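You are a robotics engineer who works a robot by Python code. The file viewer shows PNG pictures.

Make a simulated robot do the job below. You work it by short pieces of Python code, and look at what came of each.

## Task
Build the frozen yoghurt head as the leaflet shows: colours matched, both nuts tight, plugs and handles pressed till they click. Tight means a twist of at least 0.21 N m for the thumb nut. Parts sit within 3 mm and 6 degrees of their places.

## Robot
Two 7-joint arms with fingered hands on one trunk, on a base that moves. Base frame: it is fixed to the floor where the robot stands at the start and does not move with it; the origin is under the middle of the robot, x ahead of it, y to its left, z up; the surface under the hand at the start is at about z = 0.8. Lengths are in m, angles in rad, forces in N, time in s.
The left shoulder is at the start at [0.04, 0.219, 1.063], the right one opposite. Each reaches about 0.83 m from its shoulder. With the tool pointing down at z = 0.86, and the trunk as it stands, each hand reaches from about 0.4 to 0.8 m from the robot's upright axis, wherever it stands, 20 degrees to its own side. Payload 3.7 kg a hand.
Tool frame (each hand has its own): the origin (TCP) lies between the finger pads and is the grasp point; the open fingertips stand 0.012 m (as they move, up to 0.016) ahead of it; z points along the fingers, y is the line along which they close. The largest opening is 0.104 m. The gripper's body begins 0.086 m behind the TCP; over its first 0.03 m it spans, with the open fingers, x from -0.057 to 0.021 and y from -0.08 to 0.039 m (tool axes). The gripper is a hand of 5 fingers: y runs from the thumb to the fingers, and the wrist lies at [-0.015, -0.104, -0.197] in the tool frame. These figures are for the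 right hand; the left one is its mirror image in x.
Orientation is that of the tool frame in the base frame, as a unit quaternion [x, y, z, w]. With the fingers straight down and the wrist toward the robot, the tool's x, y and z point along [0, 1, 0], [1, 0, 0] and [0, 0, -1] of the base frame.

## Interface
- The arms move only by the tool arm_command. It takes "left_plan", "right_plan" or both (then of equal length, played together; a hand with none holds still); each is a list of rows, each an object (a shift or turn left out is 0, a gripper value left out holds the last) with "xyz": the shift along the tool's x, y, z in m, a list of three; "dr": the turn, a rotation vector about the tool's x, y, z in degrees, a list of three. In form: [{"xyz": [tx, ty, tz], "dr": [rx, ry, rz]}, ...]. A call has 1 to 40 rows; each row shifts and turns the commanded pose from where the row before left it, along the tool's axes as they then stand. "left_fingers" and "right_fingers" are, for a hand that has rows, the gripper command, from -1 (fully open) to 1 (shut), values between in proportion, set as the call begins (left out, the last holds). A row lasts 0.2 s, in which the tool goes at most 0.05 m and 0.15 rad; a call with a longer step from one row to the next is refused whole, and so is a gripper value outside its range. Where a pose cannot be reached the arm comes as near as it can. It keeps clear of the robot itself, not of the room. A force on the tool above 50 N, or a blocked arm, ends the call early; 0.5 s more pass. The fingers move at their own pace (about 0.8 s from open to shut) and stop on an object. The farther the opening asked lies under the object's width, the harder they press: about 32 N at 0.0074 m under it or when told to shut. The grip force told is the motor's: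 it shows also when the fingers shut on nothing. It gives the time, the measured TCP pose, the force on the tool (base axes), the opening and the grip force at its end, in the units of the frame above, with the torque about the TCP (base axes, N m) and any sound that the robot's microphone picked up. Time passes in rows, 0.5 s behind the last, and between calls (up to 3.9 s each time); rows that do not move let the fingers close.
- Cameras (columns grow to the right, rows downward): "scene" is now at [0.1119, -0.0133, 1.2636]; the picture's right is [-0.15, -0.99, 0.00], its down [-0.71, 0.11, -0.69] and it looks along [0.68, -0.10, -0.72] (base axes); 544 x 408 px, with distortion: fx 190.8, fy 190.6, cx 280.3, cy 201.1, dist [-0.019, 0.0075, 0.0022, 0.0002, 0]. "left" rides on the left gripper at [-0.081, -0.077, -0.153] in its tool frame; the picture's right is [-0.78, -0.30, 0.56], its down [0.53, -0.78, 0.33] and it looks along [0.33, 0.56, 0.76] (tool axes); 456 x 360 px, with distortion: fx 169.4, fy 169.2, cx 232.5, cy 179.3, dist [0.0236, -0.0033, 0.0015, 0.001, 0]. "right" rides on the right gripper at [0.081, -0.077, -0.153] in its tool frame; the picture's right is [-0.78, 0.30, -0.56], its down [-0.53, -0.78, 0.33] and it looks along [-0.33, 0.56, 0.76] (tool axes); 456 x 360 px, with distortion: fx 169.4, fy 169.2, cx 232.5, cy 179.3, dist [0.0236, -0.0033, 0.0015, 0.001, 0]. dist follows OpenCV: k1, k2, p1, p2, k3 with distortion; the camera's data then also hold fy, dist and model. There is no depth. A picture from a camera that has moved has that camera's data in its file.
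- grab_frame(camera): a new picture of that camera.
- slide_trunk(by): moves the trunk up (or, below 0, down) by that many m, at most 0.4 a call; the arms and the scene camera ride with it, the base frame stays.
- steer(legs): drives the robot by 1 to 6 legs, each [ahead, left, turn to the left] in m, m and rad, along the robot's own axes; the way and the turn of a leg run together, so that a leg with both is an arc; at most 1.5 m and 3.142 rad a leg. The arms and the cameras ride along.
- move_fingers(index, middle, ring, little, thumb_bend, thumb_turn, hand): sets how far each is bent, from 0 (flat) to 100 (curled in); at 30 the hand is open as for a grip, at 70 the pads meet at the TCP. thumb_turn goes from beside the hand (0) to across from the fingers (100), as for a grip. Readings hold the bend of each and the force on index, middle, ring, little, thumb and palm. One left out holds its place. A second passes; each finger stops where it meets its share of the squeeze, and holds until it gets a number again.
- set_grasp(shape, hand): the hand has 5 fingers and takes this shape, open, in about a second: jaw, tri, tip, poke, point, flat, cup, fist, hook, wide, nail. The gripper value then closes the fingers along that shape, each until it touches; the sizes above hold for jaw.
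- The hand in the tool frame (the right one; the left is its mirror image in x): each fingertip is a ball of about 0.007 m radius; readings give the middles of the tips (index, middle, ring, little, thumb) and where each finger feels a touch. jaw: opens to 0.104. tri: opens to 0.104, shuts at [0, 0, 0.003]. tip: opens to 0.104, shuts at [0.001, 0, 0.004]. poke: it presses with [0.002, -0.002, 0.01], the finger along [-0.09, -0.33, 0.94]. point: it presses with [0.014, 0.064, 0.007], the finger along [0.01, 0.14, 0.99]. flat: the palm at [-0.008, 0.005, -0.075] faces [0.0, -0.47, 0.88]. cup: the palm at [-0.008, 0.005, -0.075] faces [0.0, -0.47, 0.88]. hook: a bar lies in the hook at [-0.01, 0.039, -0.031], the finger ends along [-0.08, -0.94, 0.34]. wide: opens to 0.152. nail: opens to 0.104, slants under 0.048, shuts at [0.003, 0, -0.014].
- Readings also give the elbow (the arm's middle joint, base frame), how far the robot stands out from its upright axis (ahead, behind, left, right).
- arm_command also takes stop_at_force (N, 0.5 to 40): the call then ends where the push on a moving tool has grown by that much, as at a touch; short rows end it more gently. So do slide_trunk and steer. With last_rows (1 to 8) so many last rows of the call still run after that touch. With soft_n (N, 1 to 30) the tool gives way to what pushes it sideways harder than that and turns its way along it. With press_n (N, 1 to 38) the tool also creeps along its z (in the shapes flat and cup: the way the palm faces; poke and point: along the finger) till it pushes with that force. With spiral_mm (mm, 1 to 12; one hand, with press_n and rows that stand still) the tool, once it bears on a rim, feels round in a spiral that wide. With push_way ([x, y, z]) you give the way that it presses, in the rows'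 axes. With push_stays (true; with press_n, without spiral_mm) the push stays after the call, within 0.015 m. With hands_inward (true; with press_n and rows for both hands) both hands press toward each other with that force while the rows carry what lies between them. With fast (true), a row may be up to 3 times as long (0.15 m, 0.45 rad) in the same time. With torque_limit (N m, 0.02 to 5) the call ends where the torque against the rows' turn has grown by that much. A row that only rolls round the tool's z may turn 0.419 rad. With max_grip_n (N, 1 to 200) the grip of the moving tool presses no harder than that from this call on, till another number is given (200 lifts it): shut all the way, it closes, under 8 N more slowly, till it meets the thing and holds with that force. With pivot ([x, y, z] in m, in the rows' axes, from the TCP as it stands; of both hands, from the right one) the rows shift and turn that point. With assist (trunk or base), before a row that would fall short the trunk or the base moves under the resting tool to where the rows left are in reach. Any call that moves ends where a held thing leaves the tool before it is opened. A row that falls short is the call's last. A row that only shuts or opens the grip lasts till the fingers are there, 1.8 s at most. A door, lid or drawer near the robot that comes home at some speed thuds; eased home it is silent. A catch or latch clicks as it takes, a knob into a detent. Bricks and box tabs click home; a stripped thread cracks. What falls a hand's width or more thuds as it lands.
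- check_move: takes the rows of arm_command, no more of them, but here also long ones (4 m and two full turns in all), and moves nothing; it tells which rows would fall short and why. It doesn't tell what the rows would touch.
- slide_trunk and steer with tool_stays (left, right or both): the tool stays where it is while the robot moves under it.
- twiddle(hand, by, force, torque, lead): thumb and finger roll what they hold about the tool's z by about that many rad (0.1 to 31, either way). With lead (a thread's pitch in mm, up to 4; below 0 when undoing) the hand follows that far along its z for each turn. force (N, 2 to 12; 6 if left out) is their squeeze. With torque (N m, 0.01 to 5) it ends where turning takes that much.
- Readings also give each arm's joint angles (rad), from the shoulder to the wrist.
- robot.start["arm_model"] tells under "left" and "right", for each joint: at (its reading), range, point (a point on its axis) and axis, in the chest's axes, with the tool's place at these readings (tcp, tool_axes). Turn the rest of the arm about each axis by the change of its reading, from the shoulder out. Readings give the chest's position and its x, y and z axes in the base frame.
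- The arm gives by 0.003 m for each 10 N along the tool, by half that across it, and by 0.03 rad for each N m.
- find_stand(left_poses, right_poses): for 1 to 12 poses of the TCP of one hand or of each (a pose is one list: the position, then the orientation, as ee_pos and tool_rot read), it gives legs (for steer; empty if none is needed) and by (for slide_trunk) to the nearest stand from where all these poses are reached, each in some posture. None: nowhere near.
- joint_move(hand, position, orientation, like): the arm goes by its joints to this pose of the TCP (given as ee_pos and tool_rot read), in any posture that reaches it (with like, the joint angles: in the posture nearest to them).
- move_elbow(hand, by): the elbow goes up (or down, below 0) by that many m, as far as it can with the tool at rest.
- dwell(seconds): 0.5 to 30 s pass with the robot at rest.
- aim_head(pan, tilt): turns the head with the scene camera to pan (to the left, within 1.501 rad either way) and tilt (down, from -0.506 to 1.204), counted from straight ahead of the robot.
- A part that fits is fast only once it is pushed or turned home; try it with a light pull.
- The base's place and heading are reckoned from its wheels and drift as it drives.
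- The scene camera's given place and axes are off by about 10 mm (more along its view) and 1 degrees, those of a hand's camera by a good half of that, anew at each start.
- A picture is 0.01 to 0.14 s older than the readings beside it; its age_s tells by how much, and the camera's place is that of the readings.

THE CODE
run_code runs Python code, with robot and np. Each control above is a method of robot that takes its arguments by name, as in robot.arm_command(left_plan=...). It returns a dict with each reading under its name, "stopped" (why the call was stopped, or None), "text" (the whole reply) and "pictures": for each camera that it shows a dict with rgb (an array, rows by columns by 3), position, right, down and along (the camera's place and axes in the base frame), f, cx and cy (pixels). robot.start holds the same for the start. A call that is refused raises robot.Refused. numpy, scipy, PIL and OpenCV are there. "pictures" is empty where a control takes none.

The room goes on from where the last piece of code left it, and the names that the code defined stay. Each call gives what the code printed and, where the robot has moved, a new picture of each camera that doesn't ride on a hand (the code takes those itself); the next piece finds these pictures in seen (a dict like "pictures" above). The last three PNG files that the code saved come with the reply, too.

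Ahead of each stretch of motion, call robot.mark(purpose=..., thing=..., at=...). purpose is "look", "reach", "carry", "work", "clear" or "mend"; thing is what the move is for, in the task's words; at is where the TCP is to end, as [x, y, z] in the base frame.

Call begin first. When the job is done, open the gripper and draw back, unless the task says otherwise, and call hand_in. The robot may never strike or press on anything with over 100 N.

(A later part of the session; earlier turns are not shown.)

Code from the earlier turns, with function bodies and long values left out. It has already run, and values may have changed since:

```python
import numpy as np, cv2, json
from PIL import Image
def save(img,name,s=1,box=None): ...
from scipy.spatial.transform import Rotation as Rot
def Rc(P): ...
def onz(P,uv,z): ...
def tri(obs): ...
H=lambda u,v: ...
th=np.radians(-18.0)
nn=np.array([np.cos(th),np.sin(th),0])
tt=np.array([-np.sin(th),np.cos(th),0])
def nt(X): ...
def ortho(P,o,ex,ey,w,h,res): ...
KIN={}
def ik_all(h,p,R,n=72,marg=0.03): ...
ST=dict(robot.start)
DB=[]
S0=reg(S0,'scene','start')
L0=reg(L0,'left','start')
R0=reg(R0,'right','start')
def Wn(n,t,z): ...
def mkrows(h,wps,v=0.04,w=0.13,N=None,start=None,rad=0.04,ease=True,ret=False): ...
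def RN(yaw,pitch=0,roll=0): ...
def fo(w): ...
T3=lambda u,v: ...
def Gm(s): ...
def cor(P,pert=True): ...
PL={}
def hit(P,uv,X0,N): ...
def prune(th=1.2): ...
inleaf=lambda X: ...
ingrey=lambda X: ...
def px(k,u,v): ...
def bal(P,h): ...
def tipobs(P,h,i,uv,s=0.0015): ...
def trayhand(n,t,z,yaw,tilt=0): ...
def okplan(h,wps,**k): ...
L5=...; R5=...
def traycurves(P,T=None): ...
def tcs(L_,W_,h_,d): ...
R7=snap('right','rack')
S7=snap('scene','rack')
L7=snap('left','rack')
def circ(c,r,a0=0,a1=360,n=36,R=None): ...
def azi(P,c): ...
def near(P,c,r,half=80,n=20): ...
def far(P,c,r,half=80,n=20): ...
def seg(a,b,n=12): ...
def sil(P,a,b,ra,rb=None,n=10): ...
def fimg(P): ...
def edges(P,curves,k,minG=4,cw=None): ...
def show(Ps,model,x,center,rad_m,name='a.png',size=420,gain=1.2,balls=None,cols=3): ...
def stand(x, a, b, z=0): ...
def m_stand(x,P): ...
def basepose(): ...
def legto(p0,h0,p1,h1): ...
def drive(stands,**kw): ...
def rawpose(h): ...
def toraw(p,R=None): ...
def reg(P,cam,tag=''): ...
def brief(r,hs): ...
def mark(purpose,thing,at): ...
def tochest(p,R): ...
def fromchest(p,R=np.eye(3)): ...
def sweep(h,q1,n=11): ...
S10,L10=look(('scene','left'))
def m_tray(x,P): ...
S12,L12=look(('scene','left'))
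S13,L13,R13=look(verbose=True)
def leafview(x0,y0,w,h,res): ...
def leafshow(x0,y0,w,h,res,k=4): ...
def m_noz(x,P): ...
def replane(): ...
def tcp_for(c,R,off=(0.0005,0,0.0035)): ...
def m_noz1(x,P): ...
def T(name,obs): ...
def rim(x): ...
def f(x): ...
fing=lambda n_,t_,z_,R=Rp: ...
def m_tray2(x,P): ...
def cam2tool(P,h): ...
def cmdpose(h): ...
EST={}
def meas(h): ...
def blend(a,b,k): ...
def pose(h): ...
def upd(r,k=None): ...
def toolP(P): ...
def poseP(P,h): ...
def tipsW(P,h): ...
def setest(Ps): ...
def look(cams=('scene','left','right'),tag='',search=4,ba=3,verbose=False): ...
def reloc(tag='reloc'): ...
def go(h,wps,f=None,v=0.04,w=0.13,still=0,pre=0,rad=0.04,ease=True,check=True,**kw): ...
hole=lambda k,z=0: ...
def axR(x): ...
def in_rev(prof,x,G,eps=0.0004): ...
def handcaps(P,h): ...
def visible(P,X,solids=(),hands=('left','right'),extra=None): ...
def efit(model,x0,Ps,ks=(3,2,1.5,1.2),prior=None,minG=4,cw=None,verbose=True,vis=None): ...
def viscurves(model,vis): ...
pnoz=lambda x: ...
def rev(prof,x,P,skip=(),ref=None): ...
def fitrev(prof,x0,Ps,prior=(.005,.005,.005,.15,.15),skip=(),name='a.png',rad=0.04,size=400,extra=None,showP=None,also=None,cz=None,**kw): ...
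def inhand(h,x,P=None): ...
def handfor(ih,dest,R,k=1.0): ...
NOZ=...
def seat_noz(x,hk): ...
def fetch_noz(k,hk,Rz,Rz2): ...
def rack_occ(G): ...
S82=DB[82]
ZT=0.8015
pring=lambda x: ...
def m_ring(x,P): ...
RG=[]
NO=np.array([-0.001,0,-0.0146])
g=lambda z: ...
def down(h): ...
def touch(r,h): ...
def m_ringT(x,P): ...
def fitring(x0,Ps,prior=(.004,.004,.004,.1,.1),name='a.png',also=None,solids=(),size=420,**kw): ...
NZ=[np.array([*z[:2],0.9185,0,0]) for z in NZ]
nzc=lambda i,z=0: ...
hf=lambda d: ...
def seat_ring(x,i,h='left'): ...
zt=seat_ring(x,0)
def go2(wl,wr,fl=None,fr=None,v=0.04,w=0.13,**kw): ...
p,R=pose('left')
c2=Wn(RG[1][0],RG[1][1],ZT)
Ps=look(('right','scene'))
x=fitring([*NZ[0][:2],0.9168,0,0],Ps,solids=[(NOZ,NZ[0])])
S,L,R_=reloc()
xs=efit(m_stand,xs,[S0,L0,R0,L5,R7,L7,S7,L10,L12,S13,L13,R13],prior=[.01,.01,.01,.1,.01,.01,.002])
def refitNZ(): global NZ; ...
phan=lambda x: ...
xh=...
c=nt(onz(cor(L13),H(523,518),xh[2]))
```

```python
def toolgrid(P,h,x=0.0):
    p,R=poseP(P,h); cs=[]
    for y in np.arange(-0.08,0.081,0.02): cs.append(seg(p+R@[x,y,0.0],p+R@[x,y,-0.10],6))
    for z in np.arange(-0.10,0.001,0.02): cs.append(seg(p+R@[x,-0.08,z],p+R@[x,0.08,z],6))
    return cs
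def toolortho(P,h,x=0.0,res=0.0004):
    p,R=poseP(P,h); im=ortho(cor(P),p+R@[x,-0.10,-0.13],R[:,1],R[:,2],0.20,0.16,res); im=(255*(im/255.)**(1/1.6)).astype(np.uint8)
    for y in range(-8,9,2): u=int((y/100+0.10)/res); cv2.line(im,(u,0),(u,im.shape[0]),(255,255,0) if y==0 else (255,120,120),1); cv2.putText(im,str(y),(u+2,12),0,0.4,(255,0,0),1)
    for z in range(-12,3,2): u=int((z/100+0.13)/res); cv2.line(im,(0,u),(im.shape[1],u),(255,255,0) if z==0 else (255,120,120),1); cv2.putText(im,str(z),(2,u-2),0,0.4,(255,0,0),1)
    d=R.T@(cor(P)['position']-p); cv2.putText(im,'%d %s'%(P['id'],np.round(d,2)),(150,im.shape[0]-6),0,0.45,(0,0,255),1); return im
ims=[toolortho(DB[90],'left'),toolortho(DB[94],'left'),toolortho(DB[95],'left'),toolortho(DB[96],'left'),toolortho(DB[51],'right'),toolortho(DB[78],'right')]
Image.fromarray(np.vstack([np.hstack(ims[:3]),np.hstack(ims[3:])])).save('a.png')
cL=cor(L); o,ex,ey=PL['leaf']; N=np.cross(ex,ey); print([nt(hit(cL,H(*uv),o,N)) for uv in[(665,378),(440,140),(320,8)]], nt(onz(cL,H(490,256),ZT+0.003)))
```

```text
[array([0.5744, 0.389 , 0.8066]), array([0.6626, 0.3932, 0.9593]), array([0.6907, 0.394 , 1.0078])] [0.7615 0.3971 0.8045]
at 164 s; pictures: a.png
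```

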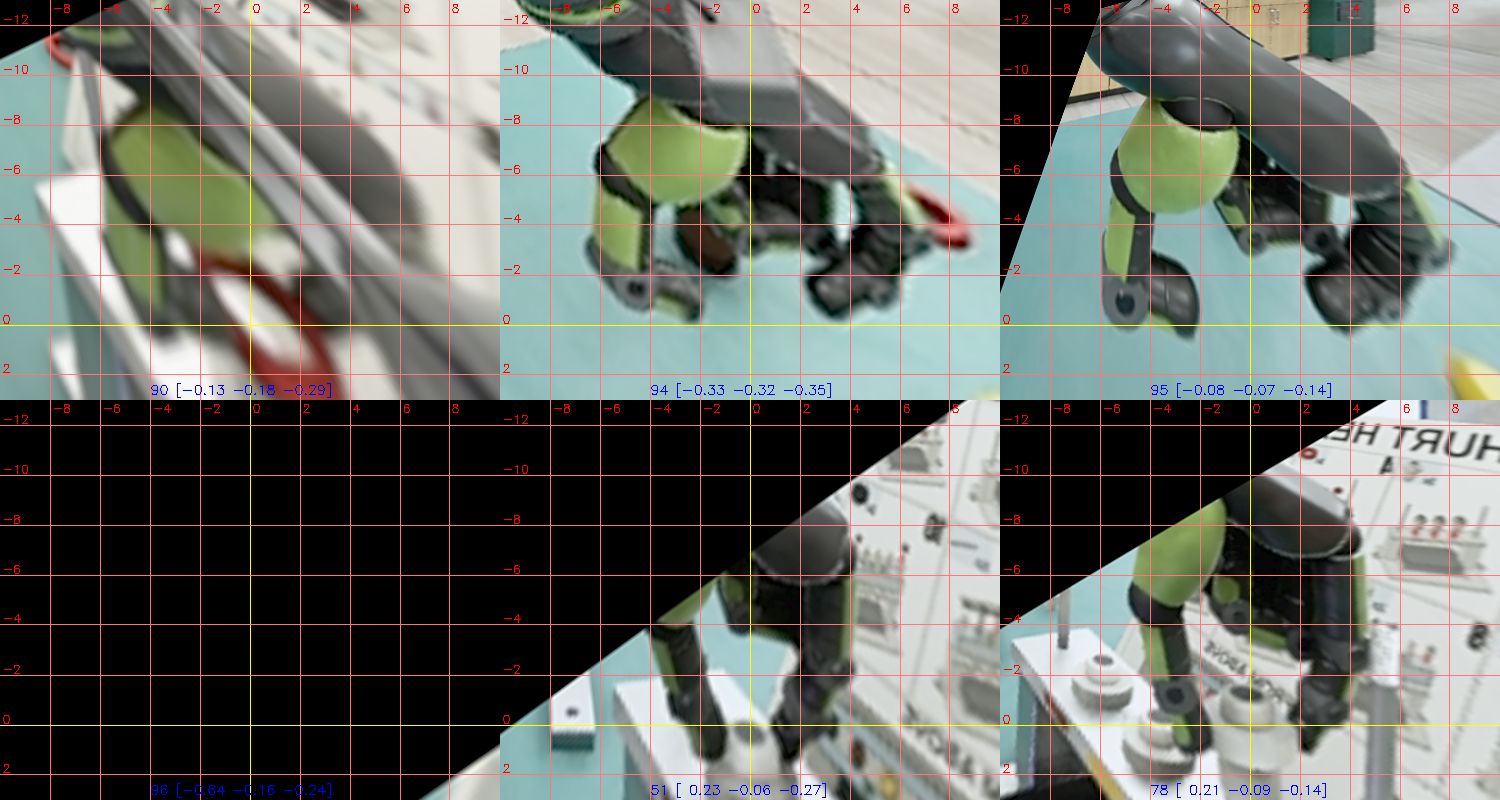

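```python
Rr=RN(-28,0,5); c=Wn(RG[1][0],RG[1][1],ZT); g=lambda z:tcp_for(c+[0,0,z],Rr,NO)
print(okplan('left',[(g(0.03),Rr),(g(0.005),Rr),(g(0.05),Rr),(Wn(0.56,0.48,0.91),Rr),(Wn(0.42,0.36,0.95),Rr),(Wn(0.415,0.19,0.95),Rr),(hole(0,0.03),Rr),(hole(0,0),Rr)]))
r=go('left',[(g(0.05)-nn*0.012+tt*0.006,Rr,0.015),(g(0.028),Rr)],v=0.025)
L,S=look(('left','scene'))
xr=efit(m_ring,RG[1],[L],prior=[.02,.02,.0003,.001,.001,.0005],ks=(3,2,1.5,1.2))
show([L,S],m_ring,xr,c+[0.02,0,0.03],0.08,'a.png',size=600,balls='left',gain=1.5)
```

```text
left hand would fall short: row 9, 10, 11, 12, 13 (row 9: joint 4 at its end (1 is at the shoulder); short by 0.019 m and 0.0 rad; another posture of the arm reaches the last pose; with assist the robot looks for a place from which the rows are in reach)
t=166.2 stopped: None | 
  left nt [0.6569 0.4573 0.8151] F [0.7, 0.4, 0.5] M [-0.03, -0.02, 0.01] w 0.0442 gf 0.1 ff [0.0, 0.0, 0.0, 0.0, 0.1, 0.1]
   err mm [ 0.5 -3.   0.2] deg [0.2 0.  0.1] q [ 1.24  1.36 -1.33  2.06  1.01 -1.05  0.68]
imgs [('left', 97, 10), ('scene', 98, 139)] [('l', [0.6564, 0.4573, 0.8147])]
fit [0.6552 0.4562 0.8089 0.0175 0.0111 0.0077] sd [0.3 0.2 0.3 0.1 0.2 0.4] res [(97, 0.09, 60)]
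at 166 s; pictures: scene, a.png
```

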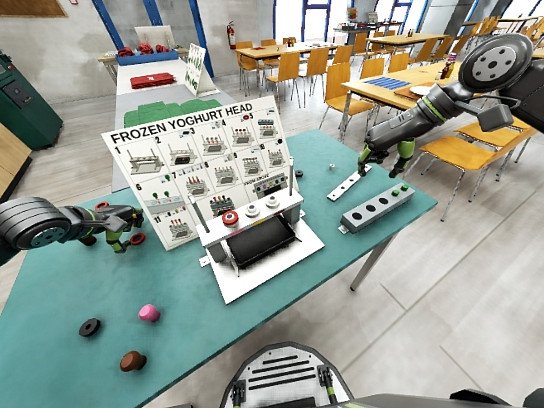

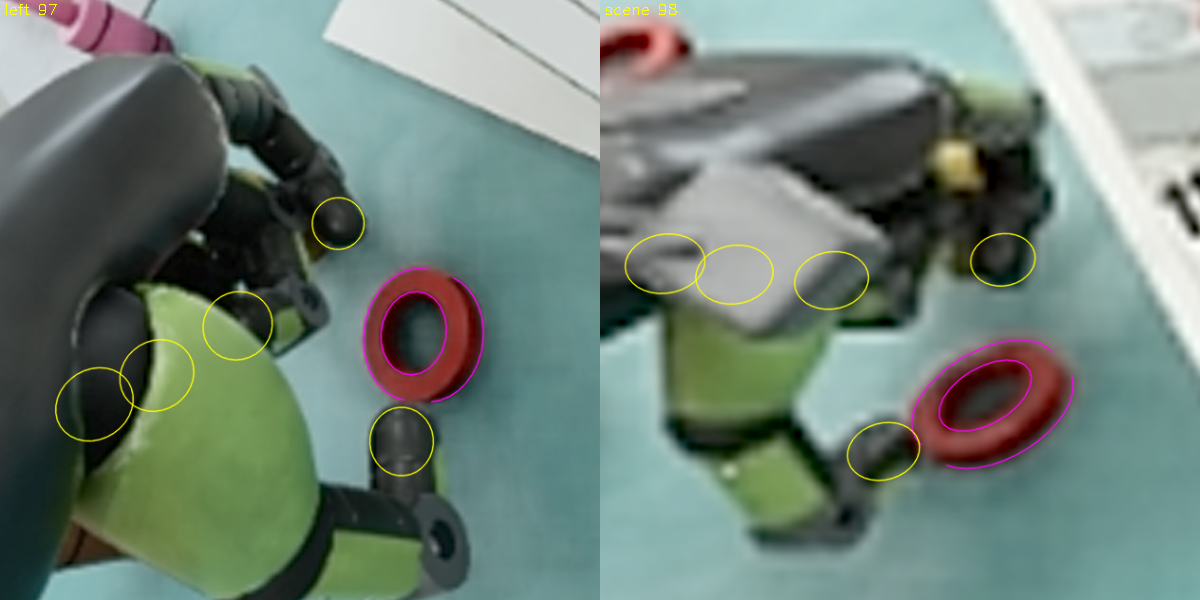

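```python
def pick_nail(h,c,R,z0=0.02,grip=5,off=NO,lift=0.035):
    g=lambda z:tcp_for(c+[0,0,z],R,off)
    r=go(h,[(g(z0),R,0.004),(g(0.004),R)],v=0.008,stop_at_force=2.5); print(touch(r,h),'mid z',(pose(h)[0]+R@off)[2]-c[2])
    assert (pose(h)[0]+R@off)[2]-c[2]<0.0125
    r=go(h,[],f=1,still=5,max_grip_n=grip,press_n=3,push_way=down(h)); print(r[h+'_fingertips'][0],r[h+'_fingertips'][4],touch(r,h)); return r
c=Wn(xr[0],xr[1],ZT)
ih=(np.array([-0.001,-0.001,-0.0135]),Rr.T@[0,0,1.]); hf=lambda d:handfor(ih,d,Rr)
wp=[(*hf(c+[0,0,0.05]),0.015),hf(Wn(0.59,0.46,0.95)),hf(Wn(0.53,0.35,1.06)),hf(Wn(0.495,0.17,1.055)),(*hf(nzc(1,0.05)),0.01),hf(nzc(1,0.018))]
print(okplan('left',wp+[hf(nzc(1,-0.004))]))
r=pick_nail('left',c,Rr)
assert 0.026<r['left_grip_width']<0.036
mark('carry','seal',nzc(1))
p,R=pose('left'); r=go('left',[(p+[0,0,0.016],Rr)],v=0.008,ease=False)
r=go('left',wp,v=0.04)
Ps=look(('left','right','scene')); p,R=pose('left')
x=fitring([*nt(p+R@ih[0]),0,0],Ps,also=lambda P:[circ(nzc(1),0.0054),circ(nzc(1,-0.0097),0.018)],solids=[(NOZ,NZ[1])]); print(nt(p+R@ih[0]),NZ[1])
```

```text
every row is in reach
t=168.1 stopped: stopped in row 5 (left hand): the force on the tool changed by as much as was asked; the commanded pose now lies on the row's line, as far along as the tool got | 
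  left nt [0.6566 0.4575 0.7938] F [-0.1, -0.3, 1.9] M [-0.03, -0.05, 0.02] w 0.0437 gf 0.1 ff [2.0, 0.0, 0.0, 0.0, 0.0, 0.0]
   err mm [ 0.4 -0.7  2.8] deg [-0.1  0.   0.1] q [ 1.2   1.36 -1.35  2.05  0.96 -1.    0.7 ]
['left_touch: [[-0.0047, 0.0257, -0.0061], -, -, -, -]'] mid z 0.006757286849391808
t=170.3 stopped: None | 
  left nt [0.6568 0.4577 0.7935] F [0.2, 0.2, 2.4] M [-0.07, -0.02, 0.0] w 0.0299 gf 4.9 ff [7.9, 0.0, 0.1, 0.0, 5.7, 0.1]
[-0.0018, 0.0221, -0.0143] [-0.0018, -0.024, -0.0157] ['left_touch: [[-0.003, 0.0171, -0.0114], -, -, -, [-0.0013, -0.0178, -0.0129]]']
t=171.4 stopped: None | 
  left nt [0.6568 0.4573 0.8086] F [0.4, 0.6, 0.1] M [-0.04, 0.0, -0.02] w 0.0291 gf 4.7 ff [5.4, 0.1, 0.1, 0.0, 5.2, 0.1]
   err mm [-0.  -0.9 -1.8] deg [ 0.1 -0.1 -0. ] q [ 1.22  1.36 -1.32  2.05  1.   -1.03  0.68]
t=175.5 stopped: None | 
  left nt [0.5029 0.1678 0.9229] F [0.9, 0.2, 0.8] M [0.06, 0.0, 0.02] w 0.0295 gf 5.3 ff [4.9, 0.1, 0.1, 0.1, 5.0, 0.0]
   err mm [ 1.9 -1.4 -0.3] deg [ 0.1 -0.1 -0. ] q [ 1.79  0.4  -1.54  2.07  1.16 -1.64  1.5 ]
imgs [('left', 99, 78), ('right', 100, 93), ('scene', 101, 55)] [('l', [0.5026, 0.1686, 0.9222]), ('r', [0.4015, -0.1123, 0.9699])]
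fit [ 0.5016  0.1681  0.9347  0.0319 -0.0494] sd [ 0.4  0.2  0.4 21.7 19.3] res [(99, 0.14, 49), (100, 0.64, 54), (101, 0.03, 8)]
[0.5007 0.1671 0.9355] [0.5    0.1671 0.9184 0.     0.    ]
at 176 s; pictures: scene, a.png
```

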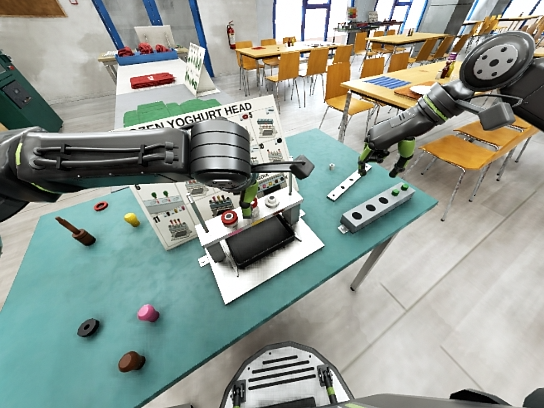

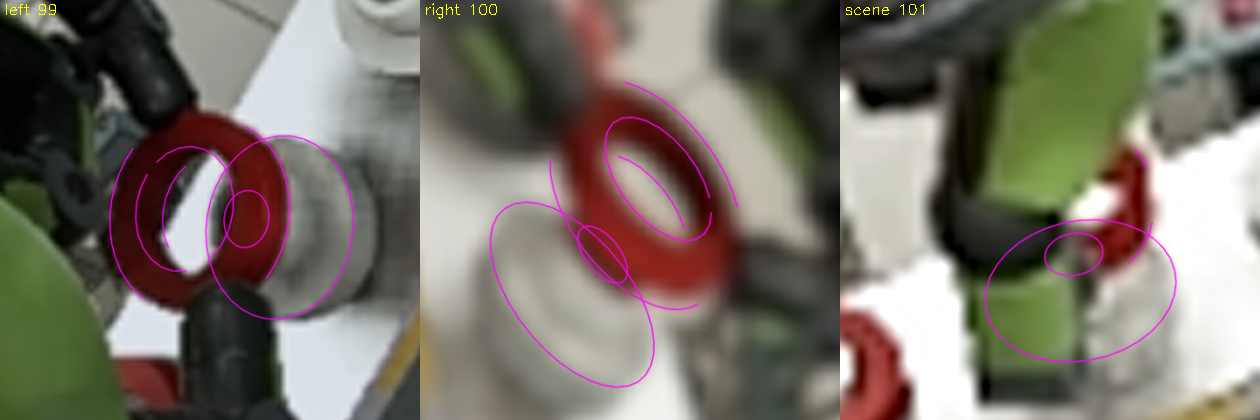

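```python
zt=seat_ring(x,1)
assert zt[2]<0.921
mark('clear','seal',nzc(1,0.1))
r=go('left',[],f=fo(0.044),still=2)
p,R=pose('left'); c=Wn(RG[2][0],RG[2][1],ZT)
mark('reach','seal',c)
r=go('left',[(p+[0,0,0.06],R,0.02),(Wn(0.495,0.18,1.045),R),(Wn(0.54,0.40,1.05),RN(-35,0,0)),(Wn(0.67,0.53,1.02),RN(-48,0,0)),(Wn(0.79,0.55,0.97),RN(-50,0,0))])
Ps=look(('left','right','scene'))
x=fitring([*NZ[1][:2],0.9168,0,0],Ps[1:],solids=[(NOZ,NZ[1])],size=300)
save(Ps[0]['rgb'],'b.png',3)
```

```text
t=177.7 stopped: stopped in row 6 (left hand): the force on the tool changed by as much as was asked; the commanded pose now lies on the row's line, as far along as the tool got | 
  left nt [0.5006 0.1688 0.9036] F [-0.4, 0.1, 1.2] M [0.02, -0.01, 0.04] w 0.0296 gf 4.8 ff [5.9, 0.0, 0.2, 0.0, 5.2, 0.0]
   err mm [-0.1  1.4  1.8] deg [0.1 0.1 0.1] q [ 1.75  0.42 -1.55  2.08  1.13 -1.61  1.52]
ring top [0.4999 0.1685 0.9162] ['left_touch: [[-0.0022, 0.0175, -0.0114], -, -, -, [-0.0012, -0.0182, -0.0132]]']
t=179.2 stopped: None | 
  left nt [0.5006 0.1688 0.9035] F [-0.5, -0.4, -0.1] M [0.02, -0.01, -0.01] w 0.0433 gf 0.1 ff [0.0, 0.1, 0.0, 0.0, 0.0, 0.0]
t=183.8 stopped: None | 
  left nt [0.7901 0.5495 0.9701] F [-0.1, 0.2, -0.1] M [0.01, 0.01, -0.01] w 0.0436 gf 0.0 ff [0.0, 0.1, 0.1, 0.0, 0.1, 0.0]
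   err mm [ 0.3 -1.   0.3] deg [-0.3 -0.1 -0. ] q [ 1.64  1.11 -1.22  1.03  1.74 -1.39 -0.57]
imgs [('left', 102, 5), ('right', 103, 119), ('scene', 104, 133)] [('l', [0.7897, 0.5492, 0.9697]), ('r', [0.4023, -0.1116, 0.97])]
fit [ 0.4996  0.168   0.9169 -0.0306  0.0392] sd [ 0.4  0.3  0.3 21.6 22.2] res [(103, 0.23, 63), (104, 0.21, 62)]
at 184 s; pictures: scene, a.png, b.png
```

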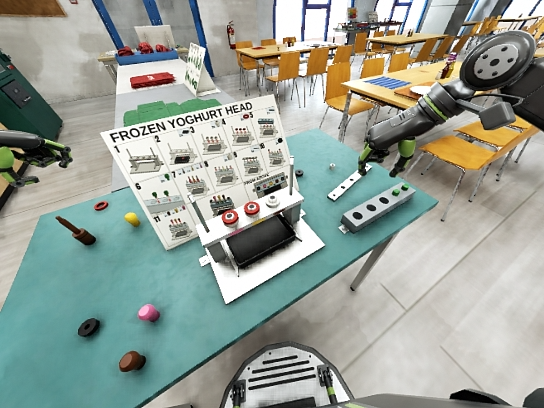

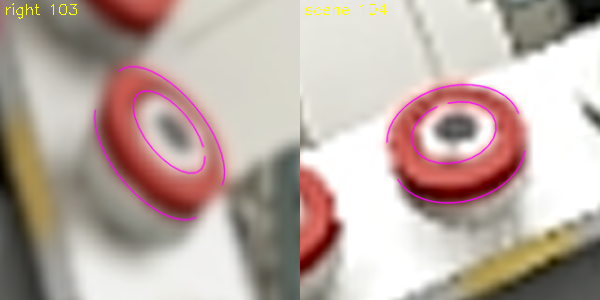

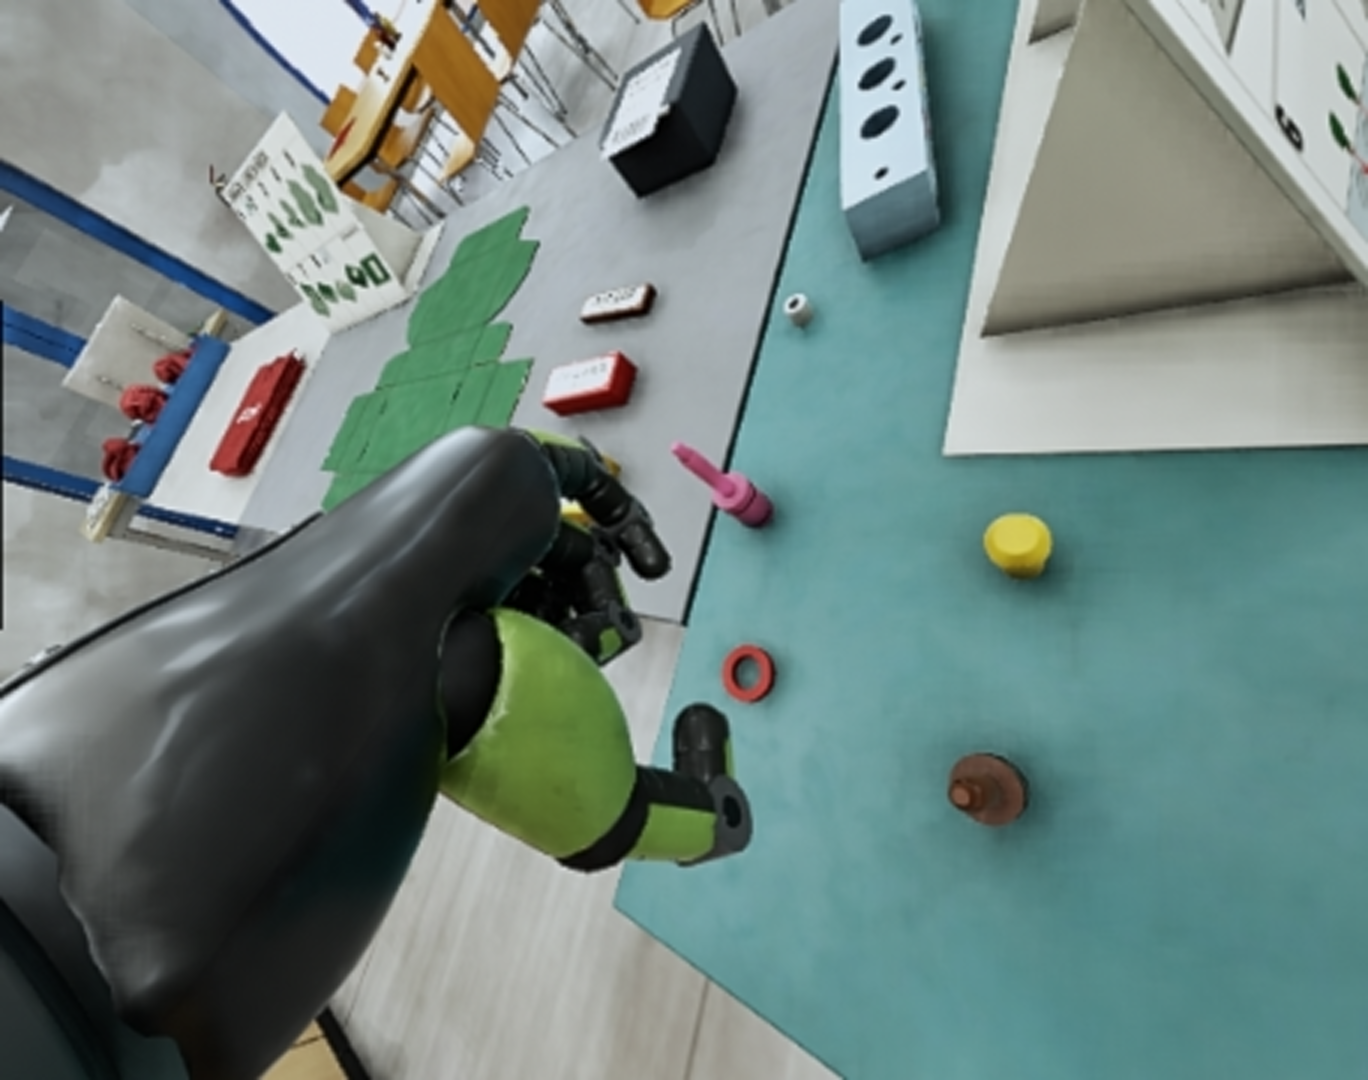

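```python
LB=Ps[0]; cB=cor(LB)
for nm,uv,z in [('spacer',(795,303),0.8185),('pinkP base',(757,511),ZT),('brownP base',(1000,795),ZT),('yH',(1017,537),0.8445),('blk stud',(881,173),0.85),('b1',(880,122),0.85),('b2',(878,73),0.85),('b3',(876,31),0.85),('plug1',(899,84),0.85),('corner BL',(841,211),0.85),('corner FL',(934,163),0.85),('bot BL',(862,260),ZT),('bot FL',(940,222),ZT),('table BL',(615,905),ZT),('grey',(686,625),ZT),('foot',(944,456),ZT+.003),('gusset',(980,336),ZT+.003)]: print(nm,nt(onz(cB,T3(*uv),z)))
c=nt(onz(cB,T3(749,673),0.806))
RG[2]=efit(m_ring,[c[0],c[1],0.8089,0.0175,0.011,0.008],[LB],prior=[.02,.02,.0003,.001,.001,.0005],ks=(3,2,1.5,1.2))
Rr=RN(-25,0,0); c=Wn(RG[2][0],RG[2][1],ZT); g=lambda z:tcp_for(c+[0,0,z],Rr,NO)
ih=(np.array([-0.001,-0.001,-0.0135]),Rr.T@[0,0,1.]); hf=lambda d:handfor(ih,d,Rr)
wp=[(*hf(c+[0,0,0.06]),0.02),hf(Wn(0.80,0.53,0.97)),hf(Wn(0.62,0.49,1.03)),hf(Wn(0.52,0.35,1.06)),hf(Wn(0.495,0.13,1.055)),(*hf(nzc(2,0.05)),0.01),hf(nzc(2,0.018))]
print(okplan('left',[(g(0.03),Rr),(g(0.005),Rr)]+wp+[hf(nzc(2,-0.004))]))
r=go('left',[(g(0.08),Rr,0.03),(g(0.028),Rr)],v=0.035)
L,S=look(('left','scene'))
xr=efit(m_ring,RG[2],[L],prior=[.02,.02,.0003,.001,.001,.0005],ks=(3,2,1.5,1.2))
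show([L],m_ring,xr,c+[0.0,0,0.02],0.06,'a.png',size=400,balls='left',gain=1.5)
```

```text
spacer [0.8921 0.2678 0.8185]
pinkP base [0.8861 0.4396 0.8015]
brownP base [0.712  0.5745 0.8015]
yH [0.7161 0.4584 0.8445]
blk stud [0.8299 0.2004 0.85  ]
b1 [0.8412 0.1491 0.85  ]
b2 [0.8541 0.0947 0.85  ]
b3 [0.8664 0.0435 0.85  ]
plug1 [0.8341 0.1175 0.85  ]
corner BL [0.8533 0.2242 0.85  ]
corner FL [0.7943 0.2078 0.85  ]
bot BL [0.8531 0.2226 0.8015]
bot FL [0.7993 0.205  0.8015]
table BL [0.9135 0.7211 0.8015]
grey [0.9205 0.5343 0.8015]
foot [0.7641 0.3961 0.8045]
gusset [0.7571 0.3116 0.8045]
fit [0.8576 0.5545 0.8089 0.0178 0.0109 0.008 ] sd [0.3 0.2 0.3 0.2 0.3 0.5] res [(102, 0.1, 60)]
every row is in reach
t=185.7 stopped: None | 
  left nt [0.8569 0.5554 0.8143] F [-0.4, 0.3, 0.1] M [0.02, 0.0, -0.01] w 0.0436 gf 0.2 ff [0.0, 0.1, 0.1, 0.0, 0.0, 0.1]
   err mm [-2.2 -0.  -1.2] deg [-0.4 -0.  -0.1] q [ 1.35  1.02 -1.29  0.91  1.56 -0.93 -0.22]
imgs [('left', 105, 0), ('scene', 106, 135)] [('l', [0.8564, 0.5547, 0.8144])]
fit [0.8578 0.5539 0.8089 0.0175 0.0111 0.008 ] sd [0.2 0.2 0.3 0.1 0.1 0.4] res [(105, 0.07, 60)]
at 186 s; pictures: scene, a.png
```

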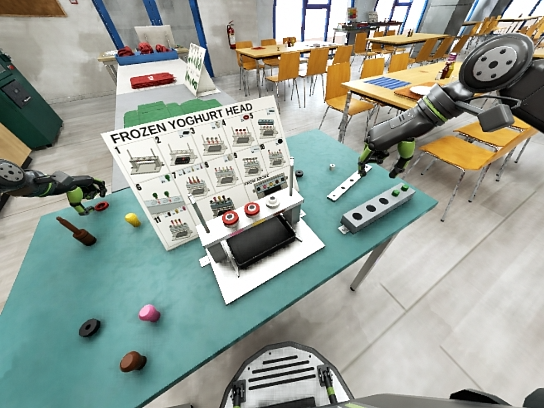

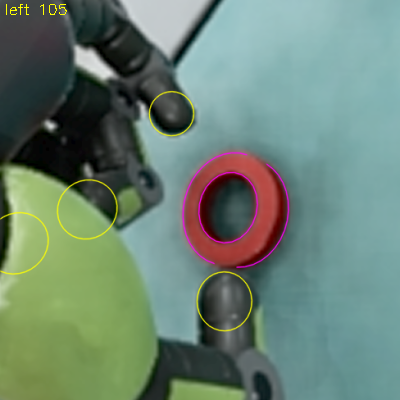

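```python
c=Wn(xr[0],xr[1],ZT)
r=pick_nail('left',c,Rr)
assert 0.026<r['left_grip_width']<0.036
mark('carry','seal',nzc(2))
p,R=pose('left'); r=go('left',[(p+[0,0,0.016],Rr)],v=0.008,ease=False)
r=go('left',wp,v=0.042)
Ps=look(('left','right','scene')); p,R=pose('left')
x=fitring([*nt(p+R@ih[0]),0,0],Ps,also=lambda P:[circ(nzc(2),0.0054),circ(nzc(2,-0.0097),0.018)],solids=[(NOZ,NZ[2])],size=350); print(nt(p+R@ih[0]),NZ[2])
```

```text
t=187.5 stopped: stopped in row 5 (left hand): the force on the tool changed by as much as was asked; the commanded pose now lies on the row's line, as far along as the tool got | 
  left nt [0.8602 0.556  0.7941] F [0.3, -0.5, 0.9] M [0.0, 0.01, 0.0] w 0.0436 gf 0.1 ff [0.5, 0.0, 0.0, 0.0, 0.0, 0.0]
   err mm [2.  1.2 3.2] deg [0.1 0.3 0.3] q [ 1.32  0.99 -1.29  0.86  1.57 -0.91 -0.25]
['left_touch: [[-0.0052, 0.0264, -0.0064], -, -, -, -]'] mid z 0.007199999999999984
t=189.6 stopped: None | 
  left nt [0.8586 0.5565 0.7928] F [0.2, 0.8, 3.9] M [-0.08, 0.0, 0.03] w 0.0312 gf 4.5 ff [7.8, 0.0, 0.1, 0.0, 6.0, 0.1]
[-0.0015, 0.0219, -0.0134] [-0.0019, -0.0243, -0.0146] ['left_touch: [[-0.0019, 0.017, -0.011], -, -, -, [-0.0033, -0.0176, -0.0148]]']
t=190.6 stopped: None | 
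  left nt [0.859  0.5563 0.808 ] F [0.4, -0.1, -0.5] M [-0.02, 0.0, -0.01] w 0.0306 gf 5.2 ff [5.3, 0.0, 0.0, 0.0, 5.3, 0.0]
   err mm [ 0.8 -0.5 -1.5] deg [ 0.3 -0.1 -0.1] q [ 1.34  1.   -1.28  0.88  1.55 -0.93 -0.24]
t=195.9 stopped: None | 
  left nt [0.5022 0.113  0.9218] F [-0.1, -0.2, -0.3] M [-0.01, -0.01, -0.01] w 0.0295 gf 5.1 ff [4.7, 0.1, 0.0, 0.1, 4.7, 0.0]
   err mm [-0.6  0.5 -2.5] deg [ 0.3 -0.1 -0.2] q [ 1.78  0.28 -1.56  1.91  1.14 -1.57  1.57]
imgs [('left', 107, 60), ('right', 108, 87), ('scene', 109, 41)] [('l', [0.5011, 0.1135, 0.9212]), ('r', [0.4017, -0.1126, 0.9697])]
fit [ 0.5005  0.1135  0.9348  0.0038 -0.0306] sd [ 0.4  0.2  0.5 21.9 17.7] res [(107, 0.15, 52), (108, 0.41, 51), (109, None, 0)]
[0.4998 0.1129 0.9347] [0.5012 0.1122 0.9186 0.     0.    ]
at 196 s; pictures: scene, a.png
```

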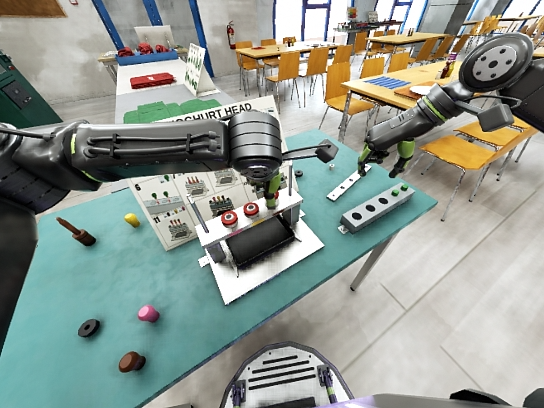

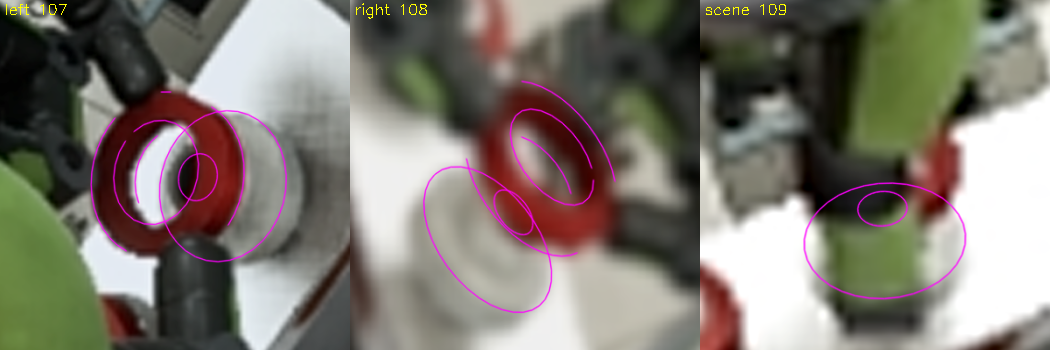

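```python
zt=seat_ring(x,2)
assert zt[2]<0.921
mark('clear','seal',nzc(2,0.12))
r=go('left',[],f=fo(0.044),still=2)
ims=[]
for P in (S0,S82,DB[104]):
    im=ortho(cor(P),Wn(2.0,1.2,0),-tt,-nn,3.6,2.6,0.005)
    for n_ in np.arange(-0.5,2.01,0.5): y=int((2.0-n_)/0.005); cv2.line(im,(0,y),(720,y),(255,0,0),1); cv2.putText(im,'%.1f'%n_,(2,y-2),0,0.4,(255,0,0),1)
    for t_ in np.arange(-2,1.1,0.5): u=int((1.2-t_)/0.005); cv2.line(im,(u,0),(u,520),(255,0,0),1); cv2.putText(im,'%.1f'%t_,(u+2,12),0,0.4,(255,0,0),1)
    ims.append(im)
im=ortho(cor(S82),Wn(2.0,1.2,0.74),-tt,-nn,3.6,2.6,0.005); ims.append(im)
Image.fromarray(np.vstack([np.hstack(ims[:2]),np.hstack(ims[2:])])).save('a.png')
cS=cor(DB[104]); print('table corners',nt(onz(cS,(437,203),ZT)),nt(onz(cS,(320,129),ZT)),'leg',nt(onz(cS,(353,288),0)))
c7=cor(R7); Rb,tb=Gm(0); print('base rim',[np.round(onz(c7,T3(*uv),0.3),2) for uv in[(236,710),(100,560),(0,535),(150,920),(0,1050)]], [np.round(onz(cor(S0),uv,0.3),2) for uv in[(285,343),(222,405),(352,398)]])
```

```text
t=197.4 stopped: None | 
  left nt [0.5012 0.1119 0.9017] F [-0.6, 0.5, 1.7] M [0.0, 0.02, -0.05] w 0.0296 gf 4.8 ff [5.0, 0.0, 0.1, 0.0, 5.0, 0.0]
   err mm [-0.7 -0.5  1.4] deg [-0.1 -0.2  0. ] q [ 1.75  0.28 -1.58  1.91  1.11 -1.55  1.58]
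ring top [0.5008 0.112  0.9153] ['left_touch: [[-0.0004, 0.0166, -0.0109], -, -, -, [-0.0025, -0.0183, -0.015]]']
t=198.9 stopped: None | 
  left nt [0.5017 0.1125 0.9013] F [0.6, -1.0, 0.9] M [-0.01, -0.01, -0.03] w 0.044 gf 0.2 ff [0.1, 0.0, 0.0, 0.1, 0.0, 0.1]
table corners [ 0.3206 -0.3692  0.8015] [ 0.9151 -0.375   0.8015] leg [ 0.3712 -0.3384 -0.    ]
base rim [array([ 0.24, -0.1 ,  0.3 ]), array([0.23, 0.1 , 0.3 ]), array([0.18, 0.15, 0.3 ]), array([ 0.11, -0.24,  0.3 ]), array([ 0.01, -0.25,  0.3 ])] [array([ 0.24, -0.03,  0.3 ]), array([0.1 , 0.21, 0.3 ]), array([ 0.06, -0.23,  0.3 ])]
at 199 s; pictures: scene, a.png
```

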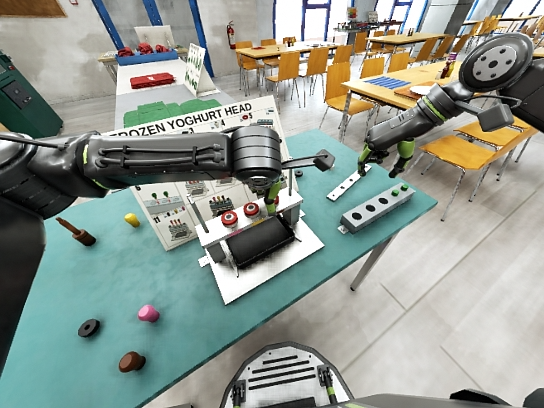

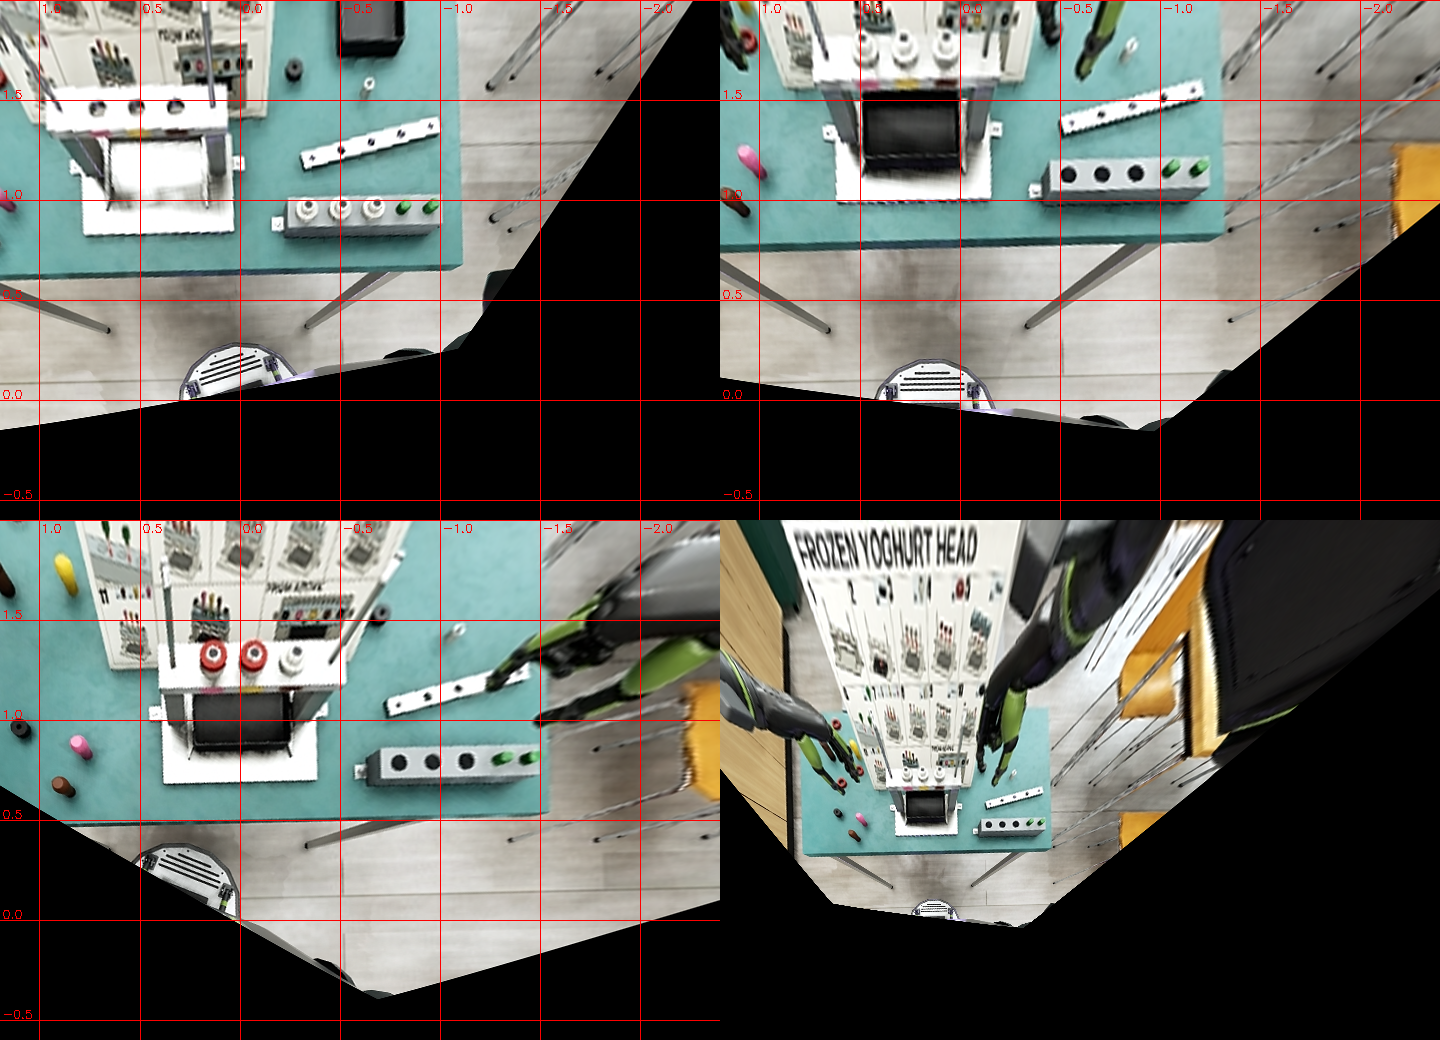

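```python
def chest_at(n_,t_,a,z=None):
    z=z or ST['chest position'][2]; return Wn(n_,t_,z),Rot.from_euler('z',th+np.radians(a)).as_matrix()
o,ex,ey=PL['leaf']; LN=np.cross(ex,ey)
def leafdist(X):
    d=X-o; a=np.maximum(0,np.abs(d@ex)-0.214); b=np.maximum(0,np.abs(d@ey)-0.153); return np.sqrt(a*a+b*b+(d@LN)**2)
def postures(h,base,p,R,n=48):
    c,Rb=chest_at(*base); Q,E=ik_all(h,Rb.T@(p-c),Rb.T@R,n); out=[]
    for q,e in zip(Q,E):
        if q[5]>0 or q[1]>1.65: continue
        Ew=c+Rb@e; W=p+R@KIN[h]['w']; Sw=c+Rb@KIN[h]['pt'][1]
        out.append((q,nt(Ew),min(leafdist(seg(Ew,W,20)).min(),leafdist(seg(Sw,Ew,10)).min()),np.linalg.norm(W-Sw)))
    return out
bc=Wn(0.856,0.096,0.828)
for base in [(0.62,-0.58,105),(0.64,-0.58,100),(0.66,-0.58,105)]:
  for pit,rol in [(-15,15),(-10,15),(-20,10)]:
    R=RN(14,pit,rol); ps=postures('right',base,bc,R); print(base,pit,rol,'wrist',np.round(nt(bc+R@KIN['right']['w']),3),'leaf',round(float(leafdist(bc+R@KIN['right']['w'])),3))
    for q,e,d_,L_ in ps:
        if 0.97<e[2]<1.13 and e[0]>0.8: print('    ',np.round(q,2),np.round(e,2),round(d_,3),round(L_,3))
```

```text
(0.62, -0.58, 105) -15 15 wrist [0.821 0.02  1.035] leaf 0.091
     [ 1.9   0.82 -2.19  1.32  1.42 -1.27  2.24] [ 0.98 -0.22  1.11] 0.091 0.506
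     [ 1.8   0.85 -2.01  1.32  1.33 -1.35  2.22] [ 0.98 -0.22  1.09] 0.091 0.506
     [ 1.69  0.88 -1.82  1.32  1.23 -1.43  2.19] [ 0.99 -0.22  1.07] 0.091 0.506
     [ 1.57  0.89 -1.62  1.32  1.13 -1.51  2.16] [ 0.99 -0.22  1.05] 0.091 0.506
     [ 1.44  0.89 -1.42  1.32  1.03 -1.58  2.12] [ 0.99 -0.22  1.03] 0.091 0.506
     [ 1.33  0.87 -1.22  1.32  0.93 -1.65  2.08] [ 0.99 -0.22  1.  ] 0.091 0.506
     [ 1.22  0.83 -1.04  1.32  0.82 -1.72  2.02] [ 0.98 -0.22  0.98] 0.091 0.506
(0.62, -0.58, 105) -10 15 wrist [0.803 0.015 1.03 ] leaf 0.077
     [ 1.89  0.79 -2.19  1.34  1.35 -1.32  2.29] [ 0.97 -0.21  1.11] 0.077 0.502
     [ 1.8   0.83 -2.02  1.34  1.25 -1.4   2.27] [ 0.98 -0.21  1.09] 0.077 0.502
     [ 1.69  0.85 -1.83  1.34  1.16 -1.48  2.23] [ 0.98 -0.21  1.07] 0.077 0.502
     [ 1.57  0.87 -1.64  1.34  1.06 -1.55  2.2 ] [ 0.99 -0.21  1.05] 0.077 0.502
     [ 1.45  0.86 -1.44  1.34  0.96 -1.62  2.15] [ 0.99 -0.21  1.03] 0.077 0.502
     [ 1.33  0.85 -1.25  1.34  0.85 -1.69  2.1 ] [ 0.98 -0.22  1.  ] 0.077 0.502
     [ 1.22  0.81 -1.06  1.34  0.74 -1.75  2.04] [ 0.98 -0.22  0.98] 0.077 0.502
(0.62, -0.58, 105) -20 10 wrist [0.836 0.041 1.044] leaf 0.104
     [ 1.94  0.76 -2.3   1.19  1.66 -1.22  2.05] [ 0.96 -0.21  1.13] 0.104 0.527
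     [ 1.87  0.8  -2.14  1.19  1.56 -1.3   2.06] [ 0.97 -0.21  1.11] 0.104 0.527
     [ 1.77  0.83 -1.96  1.19  1.45 -1.38  2.05] [ 0.98 -0.21  1.09] 0.104 0.527
     [ 1.67  0.85 -1.78  1.19  1.35 -1.45  2.04] [ 0.98 -0.21  1.07] 0.104 0.527
     [ 1.56  0.86 -1.58  1.19  1.24 -1.53  2.02] [ 0.98 -0.21  1.05] 0.104 0.527
     [ 1.46  0.85 -1.39  1.19  1.14 -1.6   1.99] [ 0.98 -0.21  1.03] 0.104 0.527
     [ 1.35  0.84 -1.21  1.19  1.03 -1.66  1.95] [ 0.98 -0.21  1.01] 0.104 0.527
     [ 1.26  0.8  -1.03  1.19  0.92 -1.73  1.91] [ 0.97 -0.21  0.99] 0.104 0.527
     [ 1.18  0.76 -0.86  1.19  0.8  -1.79  1.86] [ 0.96 -0.21  0.97] 0.104 0.527
(0.64, -0.58, 100) -15 15 wrist [0.821 0.02  1.035] leaf 0.091
     [ 1.91  0.59 -2.29  1.21  1.57 -1.19  2.23] [ 0.96 -0.22  1.13] 0.091 0.525
     [ 1.84  0.63 -2.14  1.21  1.46 -1.27  2.22] [ 0.97 -0.22  1.11] 0.091 0.525
     [ 1.76  0.66 -1.98  1.21  1.36 -1.34  2.21] [ 0.98 -0.22  1.09] 0.091 0.525
     [ 1.68  0.69 -1.82  1.21  1.26 -1.42  2.19] [ 0.99 -0.22  1.07] 0.091 0.525
     [ 1.59  0.7  -1.65  1.21  1.16 -1.49  2.16] [ 0.99 -0.22  1.05] 0.091 0.525
     [ 1.49  0.7  -1.48  1.21  1.05 -1.56  2.13] [ 0.99 -0.22  1.03] 0.091 0.525
     [ 1.4   0.68 -1.31  1.21  0.95 -1.62  2.08] [ 0.99 -0.22  1.01] 0.091 0.525
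     [ 1.31  0.66 -1.15  1.21  0.84 -1.68  2.04] [ 0.98 -0.22  0.99] 0.091 0.525
     [ 1.24  0.63 -0.99  1.21  0.72 -1.74  1.98] [ 0.97 -0.22  0.97] 0.091 0.525
(0.64, -0.58, 100) -10 15 wrist [0.803 0.015 1.03 ] leaf 0.077
     [ 1.91  0.56 -2.29  1.23  1.49 -1.24  2.28] [ 0.96 -0.22  1.13] 0.077 0.522
     [ 1.84  0.6  -2.15  1.23  1.39 -1.31  2.27] [ 0.97 -0.22  1.11] 0.077 0.522
     [ 1.76  0.63 -1.99  1.23  1.29 -1.39  2.25] [ 0.97 -0.22  1.09] 0.077 0.522
     [ 1.67  0.66 -1.83  1.23  1.19 -1.46  2.23] [ 0.98 -0.22  1.07] 0.077 0.522
     [ 1.58  0.67 -1.67  1.23  1.08 -1.53  2.19] [ 0.98 -0.22  1.05] 0.077 0.522
     [ 1.49  0.67 -1.5   1.23  0.98 -1.6   2.15] [ 0.98 -0.22  1.03] 0.077 0.522
     [ 1.4   0.66 -1.33  1.23  0.87 -1.66  2.11] [ 0.98 -0.22  1.01] 0.077 0.522
     [ 1.31  0.64 -1.17  1.23  0.76 -1.72  2.05] [ 0.98 -0.22  0.99] 0.077 0.522
     [ 1.23  0.61 -1.02  1.23  0.64 -1.77  1.99] [ 0.97 -0.22  0.97] 0.077 0.522
(0.64, -0.58, 100) -20 10 wrist [0.836 0.041 1.044] leaf 0.104
     [ 1.87  0.57 -2.25  1.07  1.71 -1.23  2.03] [ 0.96 -0.21  1.12] 0.104 0.545
     [ 1.81  0.61 -2.1   1.07  1.59 -1.3   2.04] [ 0.97 -0.21  1.1 ] 0.104 0.545
     [ 1.74  0.64 -1.94  1.07  1.48 -1.37  2.04] [ 0.97 -0.21  1.09] 0.104 0.545
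     [ 1.66  0.66 -1.78  1.07  1.37 -1.44  2.03] [ 0.98 -0.21  1.07] 0.104 0.545
     [ 1.58  0.66 -1.62  1.07  1.27 -1.51  2.01] [ 0.98 -0.21  1.05] 0.104 0.545
     [ 1.5   0.66 -1.45  1.07  1.16 -1.57  1.98] [ 0.98 -0.22  1.03] 0.104 0.545
     [ 1.42  0.65 -1.29  1.07  1.04 -1.64  1.95] [ 0.98 -0.22  1.02] 0.104 0.545
     [ 1.35  0.63 -1.13  1.07  0.93 -1.69  1.91] [ 0.97 -0.22  1.  ] 0.104 0.545
     [ 1.28  0.59 -0.98  1.07  0.81 -1.75  1.87] [ 0.96 -0.22  0.98] 0.104 0.545
(0.66, -0.58, 105) -15 15 wrist [0.821 0.02  1.035] leaf 0.091
     [ 1.89  0.73 -2.18  1.31  1.45 -1.29  2.3 ] [ 0.99 -0.2   1.12] 0.091 0.508
     [ 1.8   0.77 -2.01  1.31  1.35 -1.37  2.29] [ 1.  -0.2  1.1] 0.091 0.508
     [ 1.7   0.79 -1.84  1.31  1.25 -1.45  2.27] [ 1.01 -0.2   1.07] 0.091 0.508
     [ 1.59  0.81 -1.65  1.31  1.15 -1.53  2.23] [ 1.01 -0.2   1.05] 0.091 0.508
     [ 1.48  0.81 -1.46  1.31  1.05 -1.6   2.2 ] [ 1.01 -0.21  1.03] 0.091 0.508
     [ 1.37  0.79 -1.28  1.31  0.95 -1.67  2.15] [ 1.01 -0.21  1.01] 0.091 0.508
     [ 1.27  0.76 -1.11  1.31  0.84 -1.73  2.1 ] [ 1.   -0.21  0.99] 0.091 0.508
(0.66, -0.58, 105) -10 15 wrist [0.803 0.015 1.03 ] leaf 0.077
     [ 1.88  0.7  -2.18  1.33  1.38 -1.34  2.35] [ 0.98 -0.2   1.12] 0.077 0.505
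     [ 1.79  0.74 -2.02  1.33  1.28 -1.42  2.33] [ 0.99 -0.2   1.1 ] 0.077 0.505
     [ 1.69  0.76 -1.85  1.33  1.18 -1.5   2.3 ] [ 1.   -0.2   1.07] 0.077 0.505
     [ 1.59  0.78 -1.67  1.33  1.08 -1.57  2.26] [ 1.   -0.2   1.05] 0.077 0.505
     [ 1.48  0.78 -1.48  1.33  0.98 -1.65  2.22] [ 1.   -0.2   1.03] 0.077 0.505
     [ 1.37  0.76 -1.3   1.33  0.87 -1.71  2.17] [ 1.   -0.2   1.01] 0.077 0.505
     [ 1.27  0.74 -1.13  1.33  0.76 -1.77  2.11] [ 0.99 -0.2   0.99] 0.077 0.505
(0.66, -0.58, 105) -20 10 wrist [0.836 0.041 1.044] leaf 0.104
     [ 1.93  0.68 -2.3   1.19  1.68 -1.24  2.12] [ 0.98 -0.2   1.13] 0.104 0.527
     [ 1.86  0.72 -2.14  1.19  1.57 -1.31  2.13] [ 0.99 -0.2   1.11] 0.104 0.527
     [ 1.77  0.75 -1.97  1.19  1.47 -1.39  2.12] [ 1.   -0.2   1.09] 0.104 0.527
     [ 1.68  0.77 -1.8   1.19  1.36 -1.46  2.11] [ 1.   -0.2   1.07] 0.104 0.527
     [ 1.58  0.78 -1.62  1.19  1.26 -1.54  2.09] [ 1.   -0.2   1.05] 0.104 0.527
     [ 1.48  0.78 -1.44  1.19  1.15 -1.61  2.06] [ 1.   -0.2   1.03] 0.104 0.527
     [ 1.39  0.76 -1.26  1.19  1.04 -1.68  2.03] [ 1.   -0.2   1.01] 0.104 0.527
     [ 1.3   0.74 -1.09  1.19  0.93 -1.74  1.99] [ 0.99 -0.2   0.99] 0.104 0.527
     [ 1.22  0.7  -0.93  1.19  0.82 -1.8   1.94] [ 0.98 -0.2   0.97] 0.104 0.527
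at 199 s; pictures: none, as the robot has not moved
```

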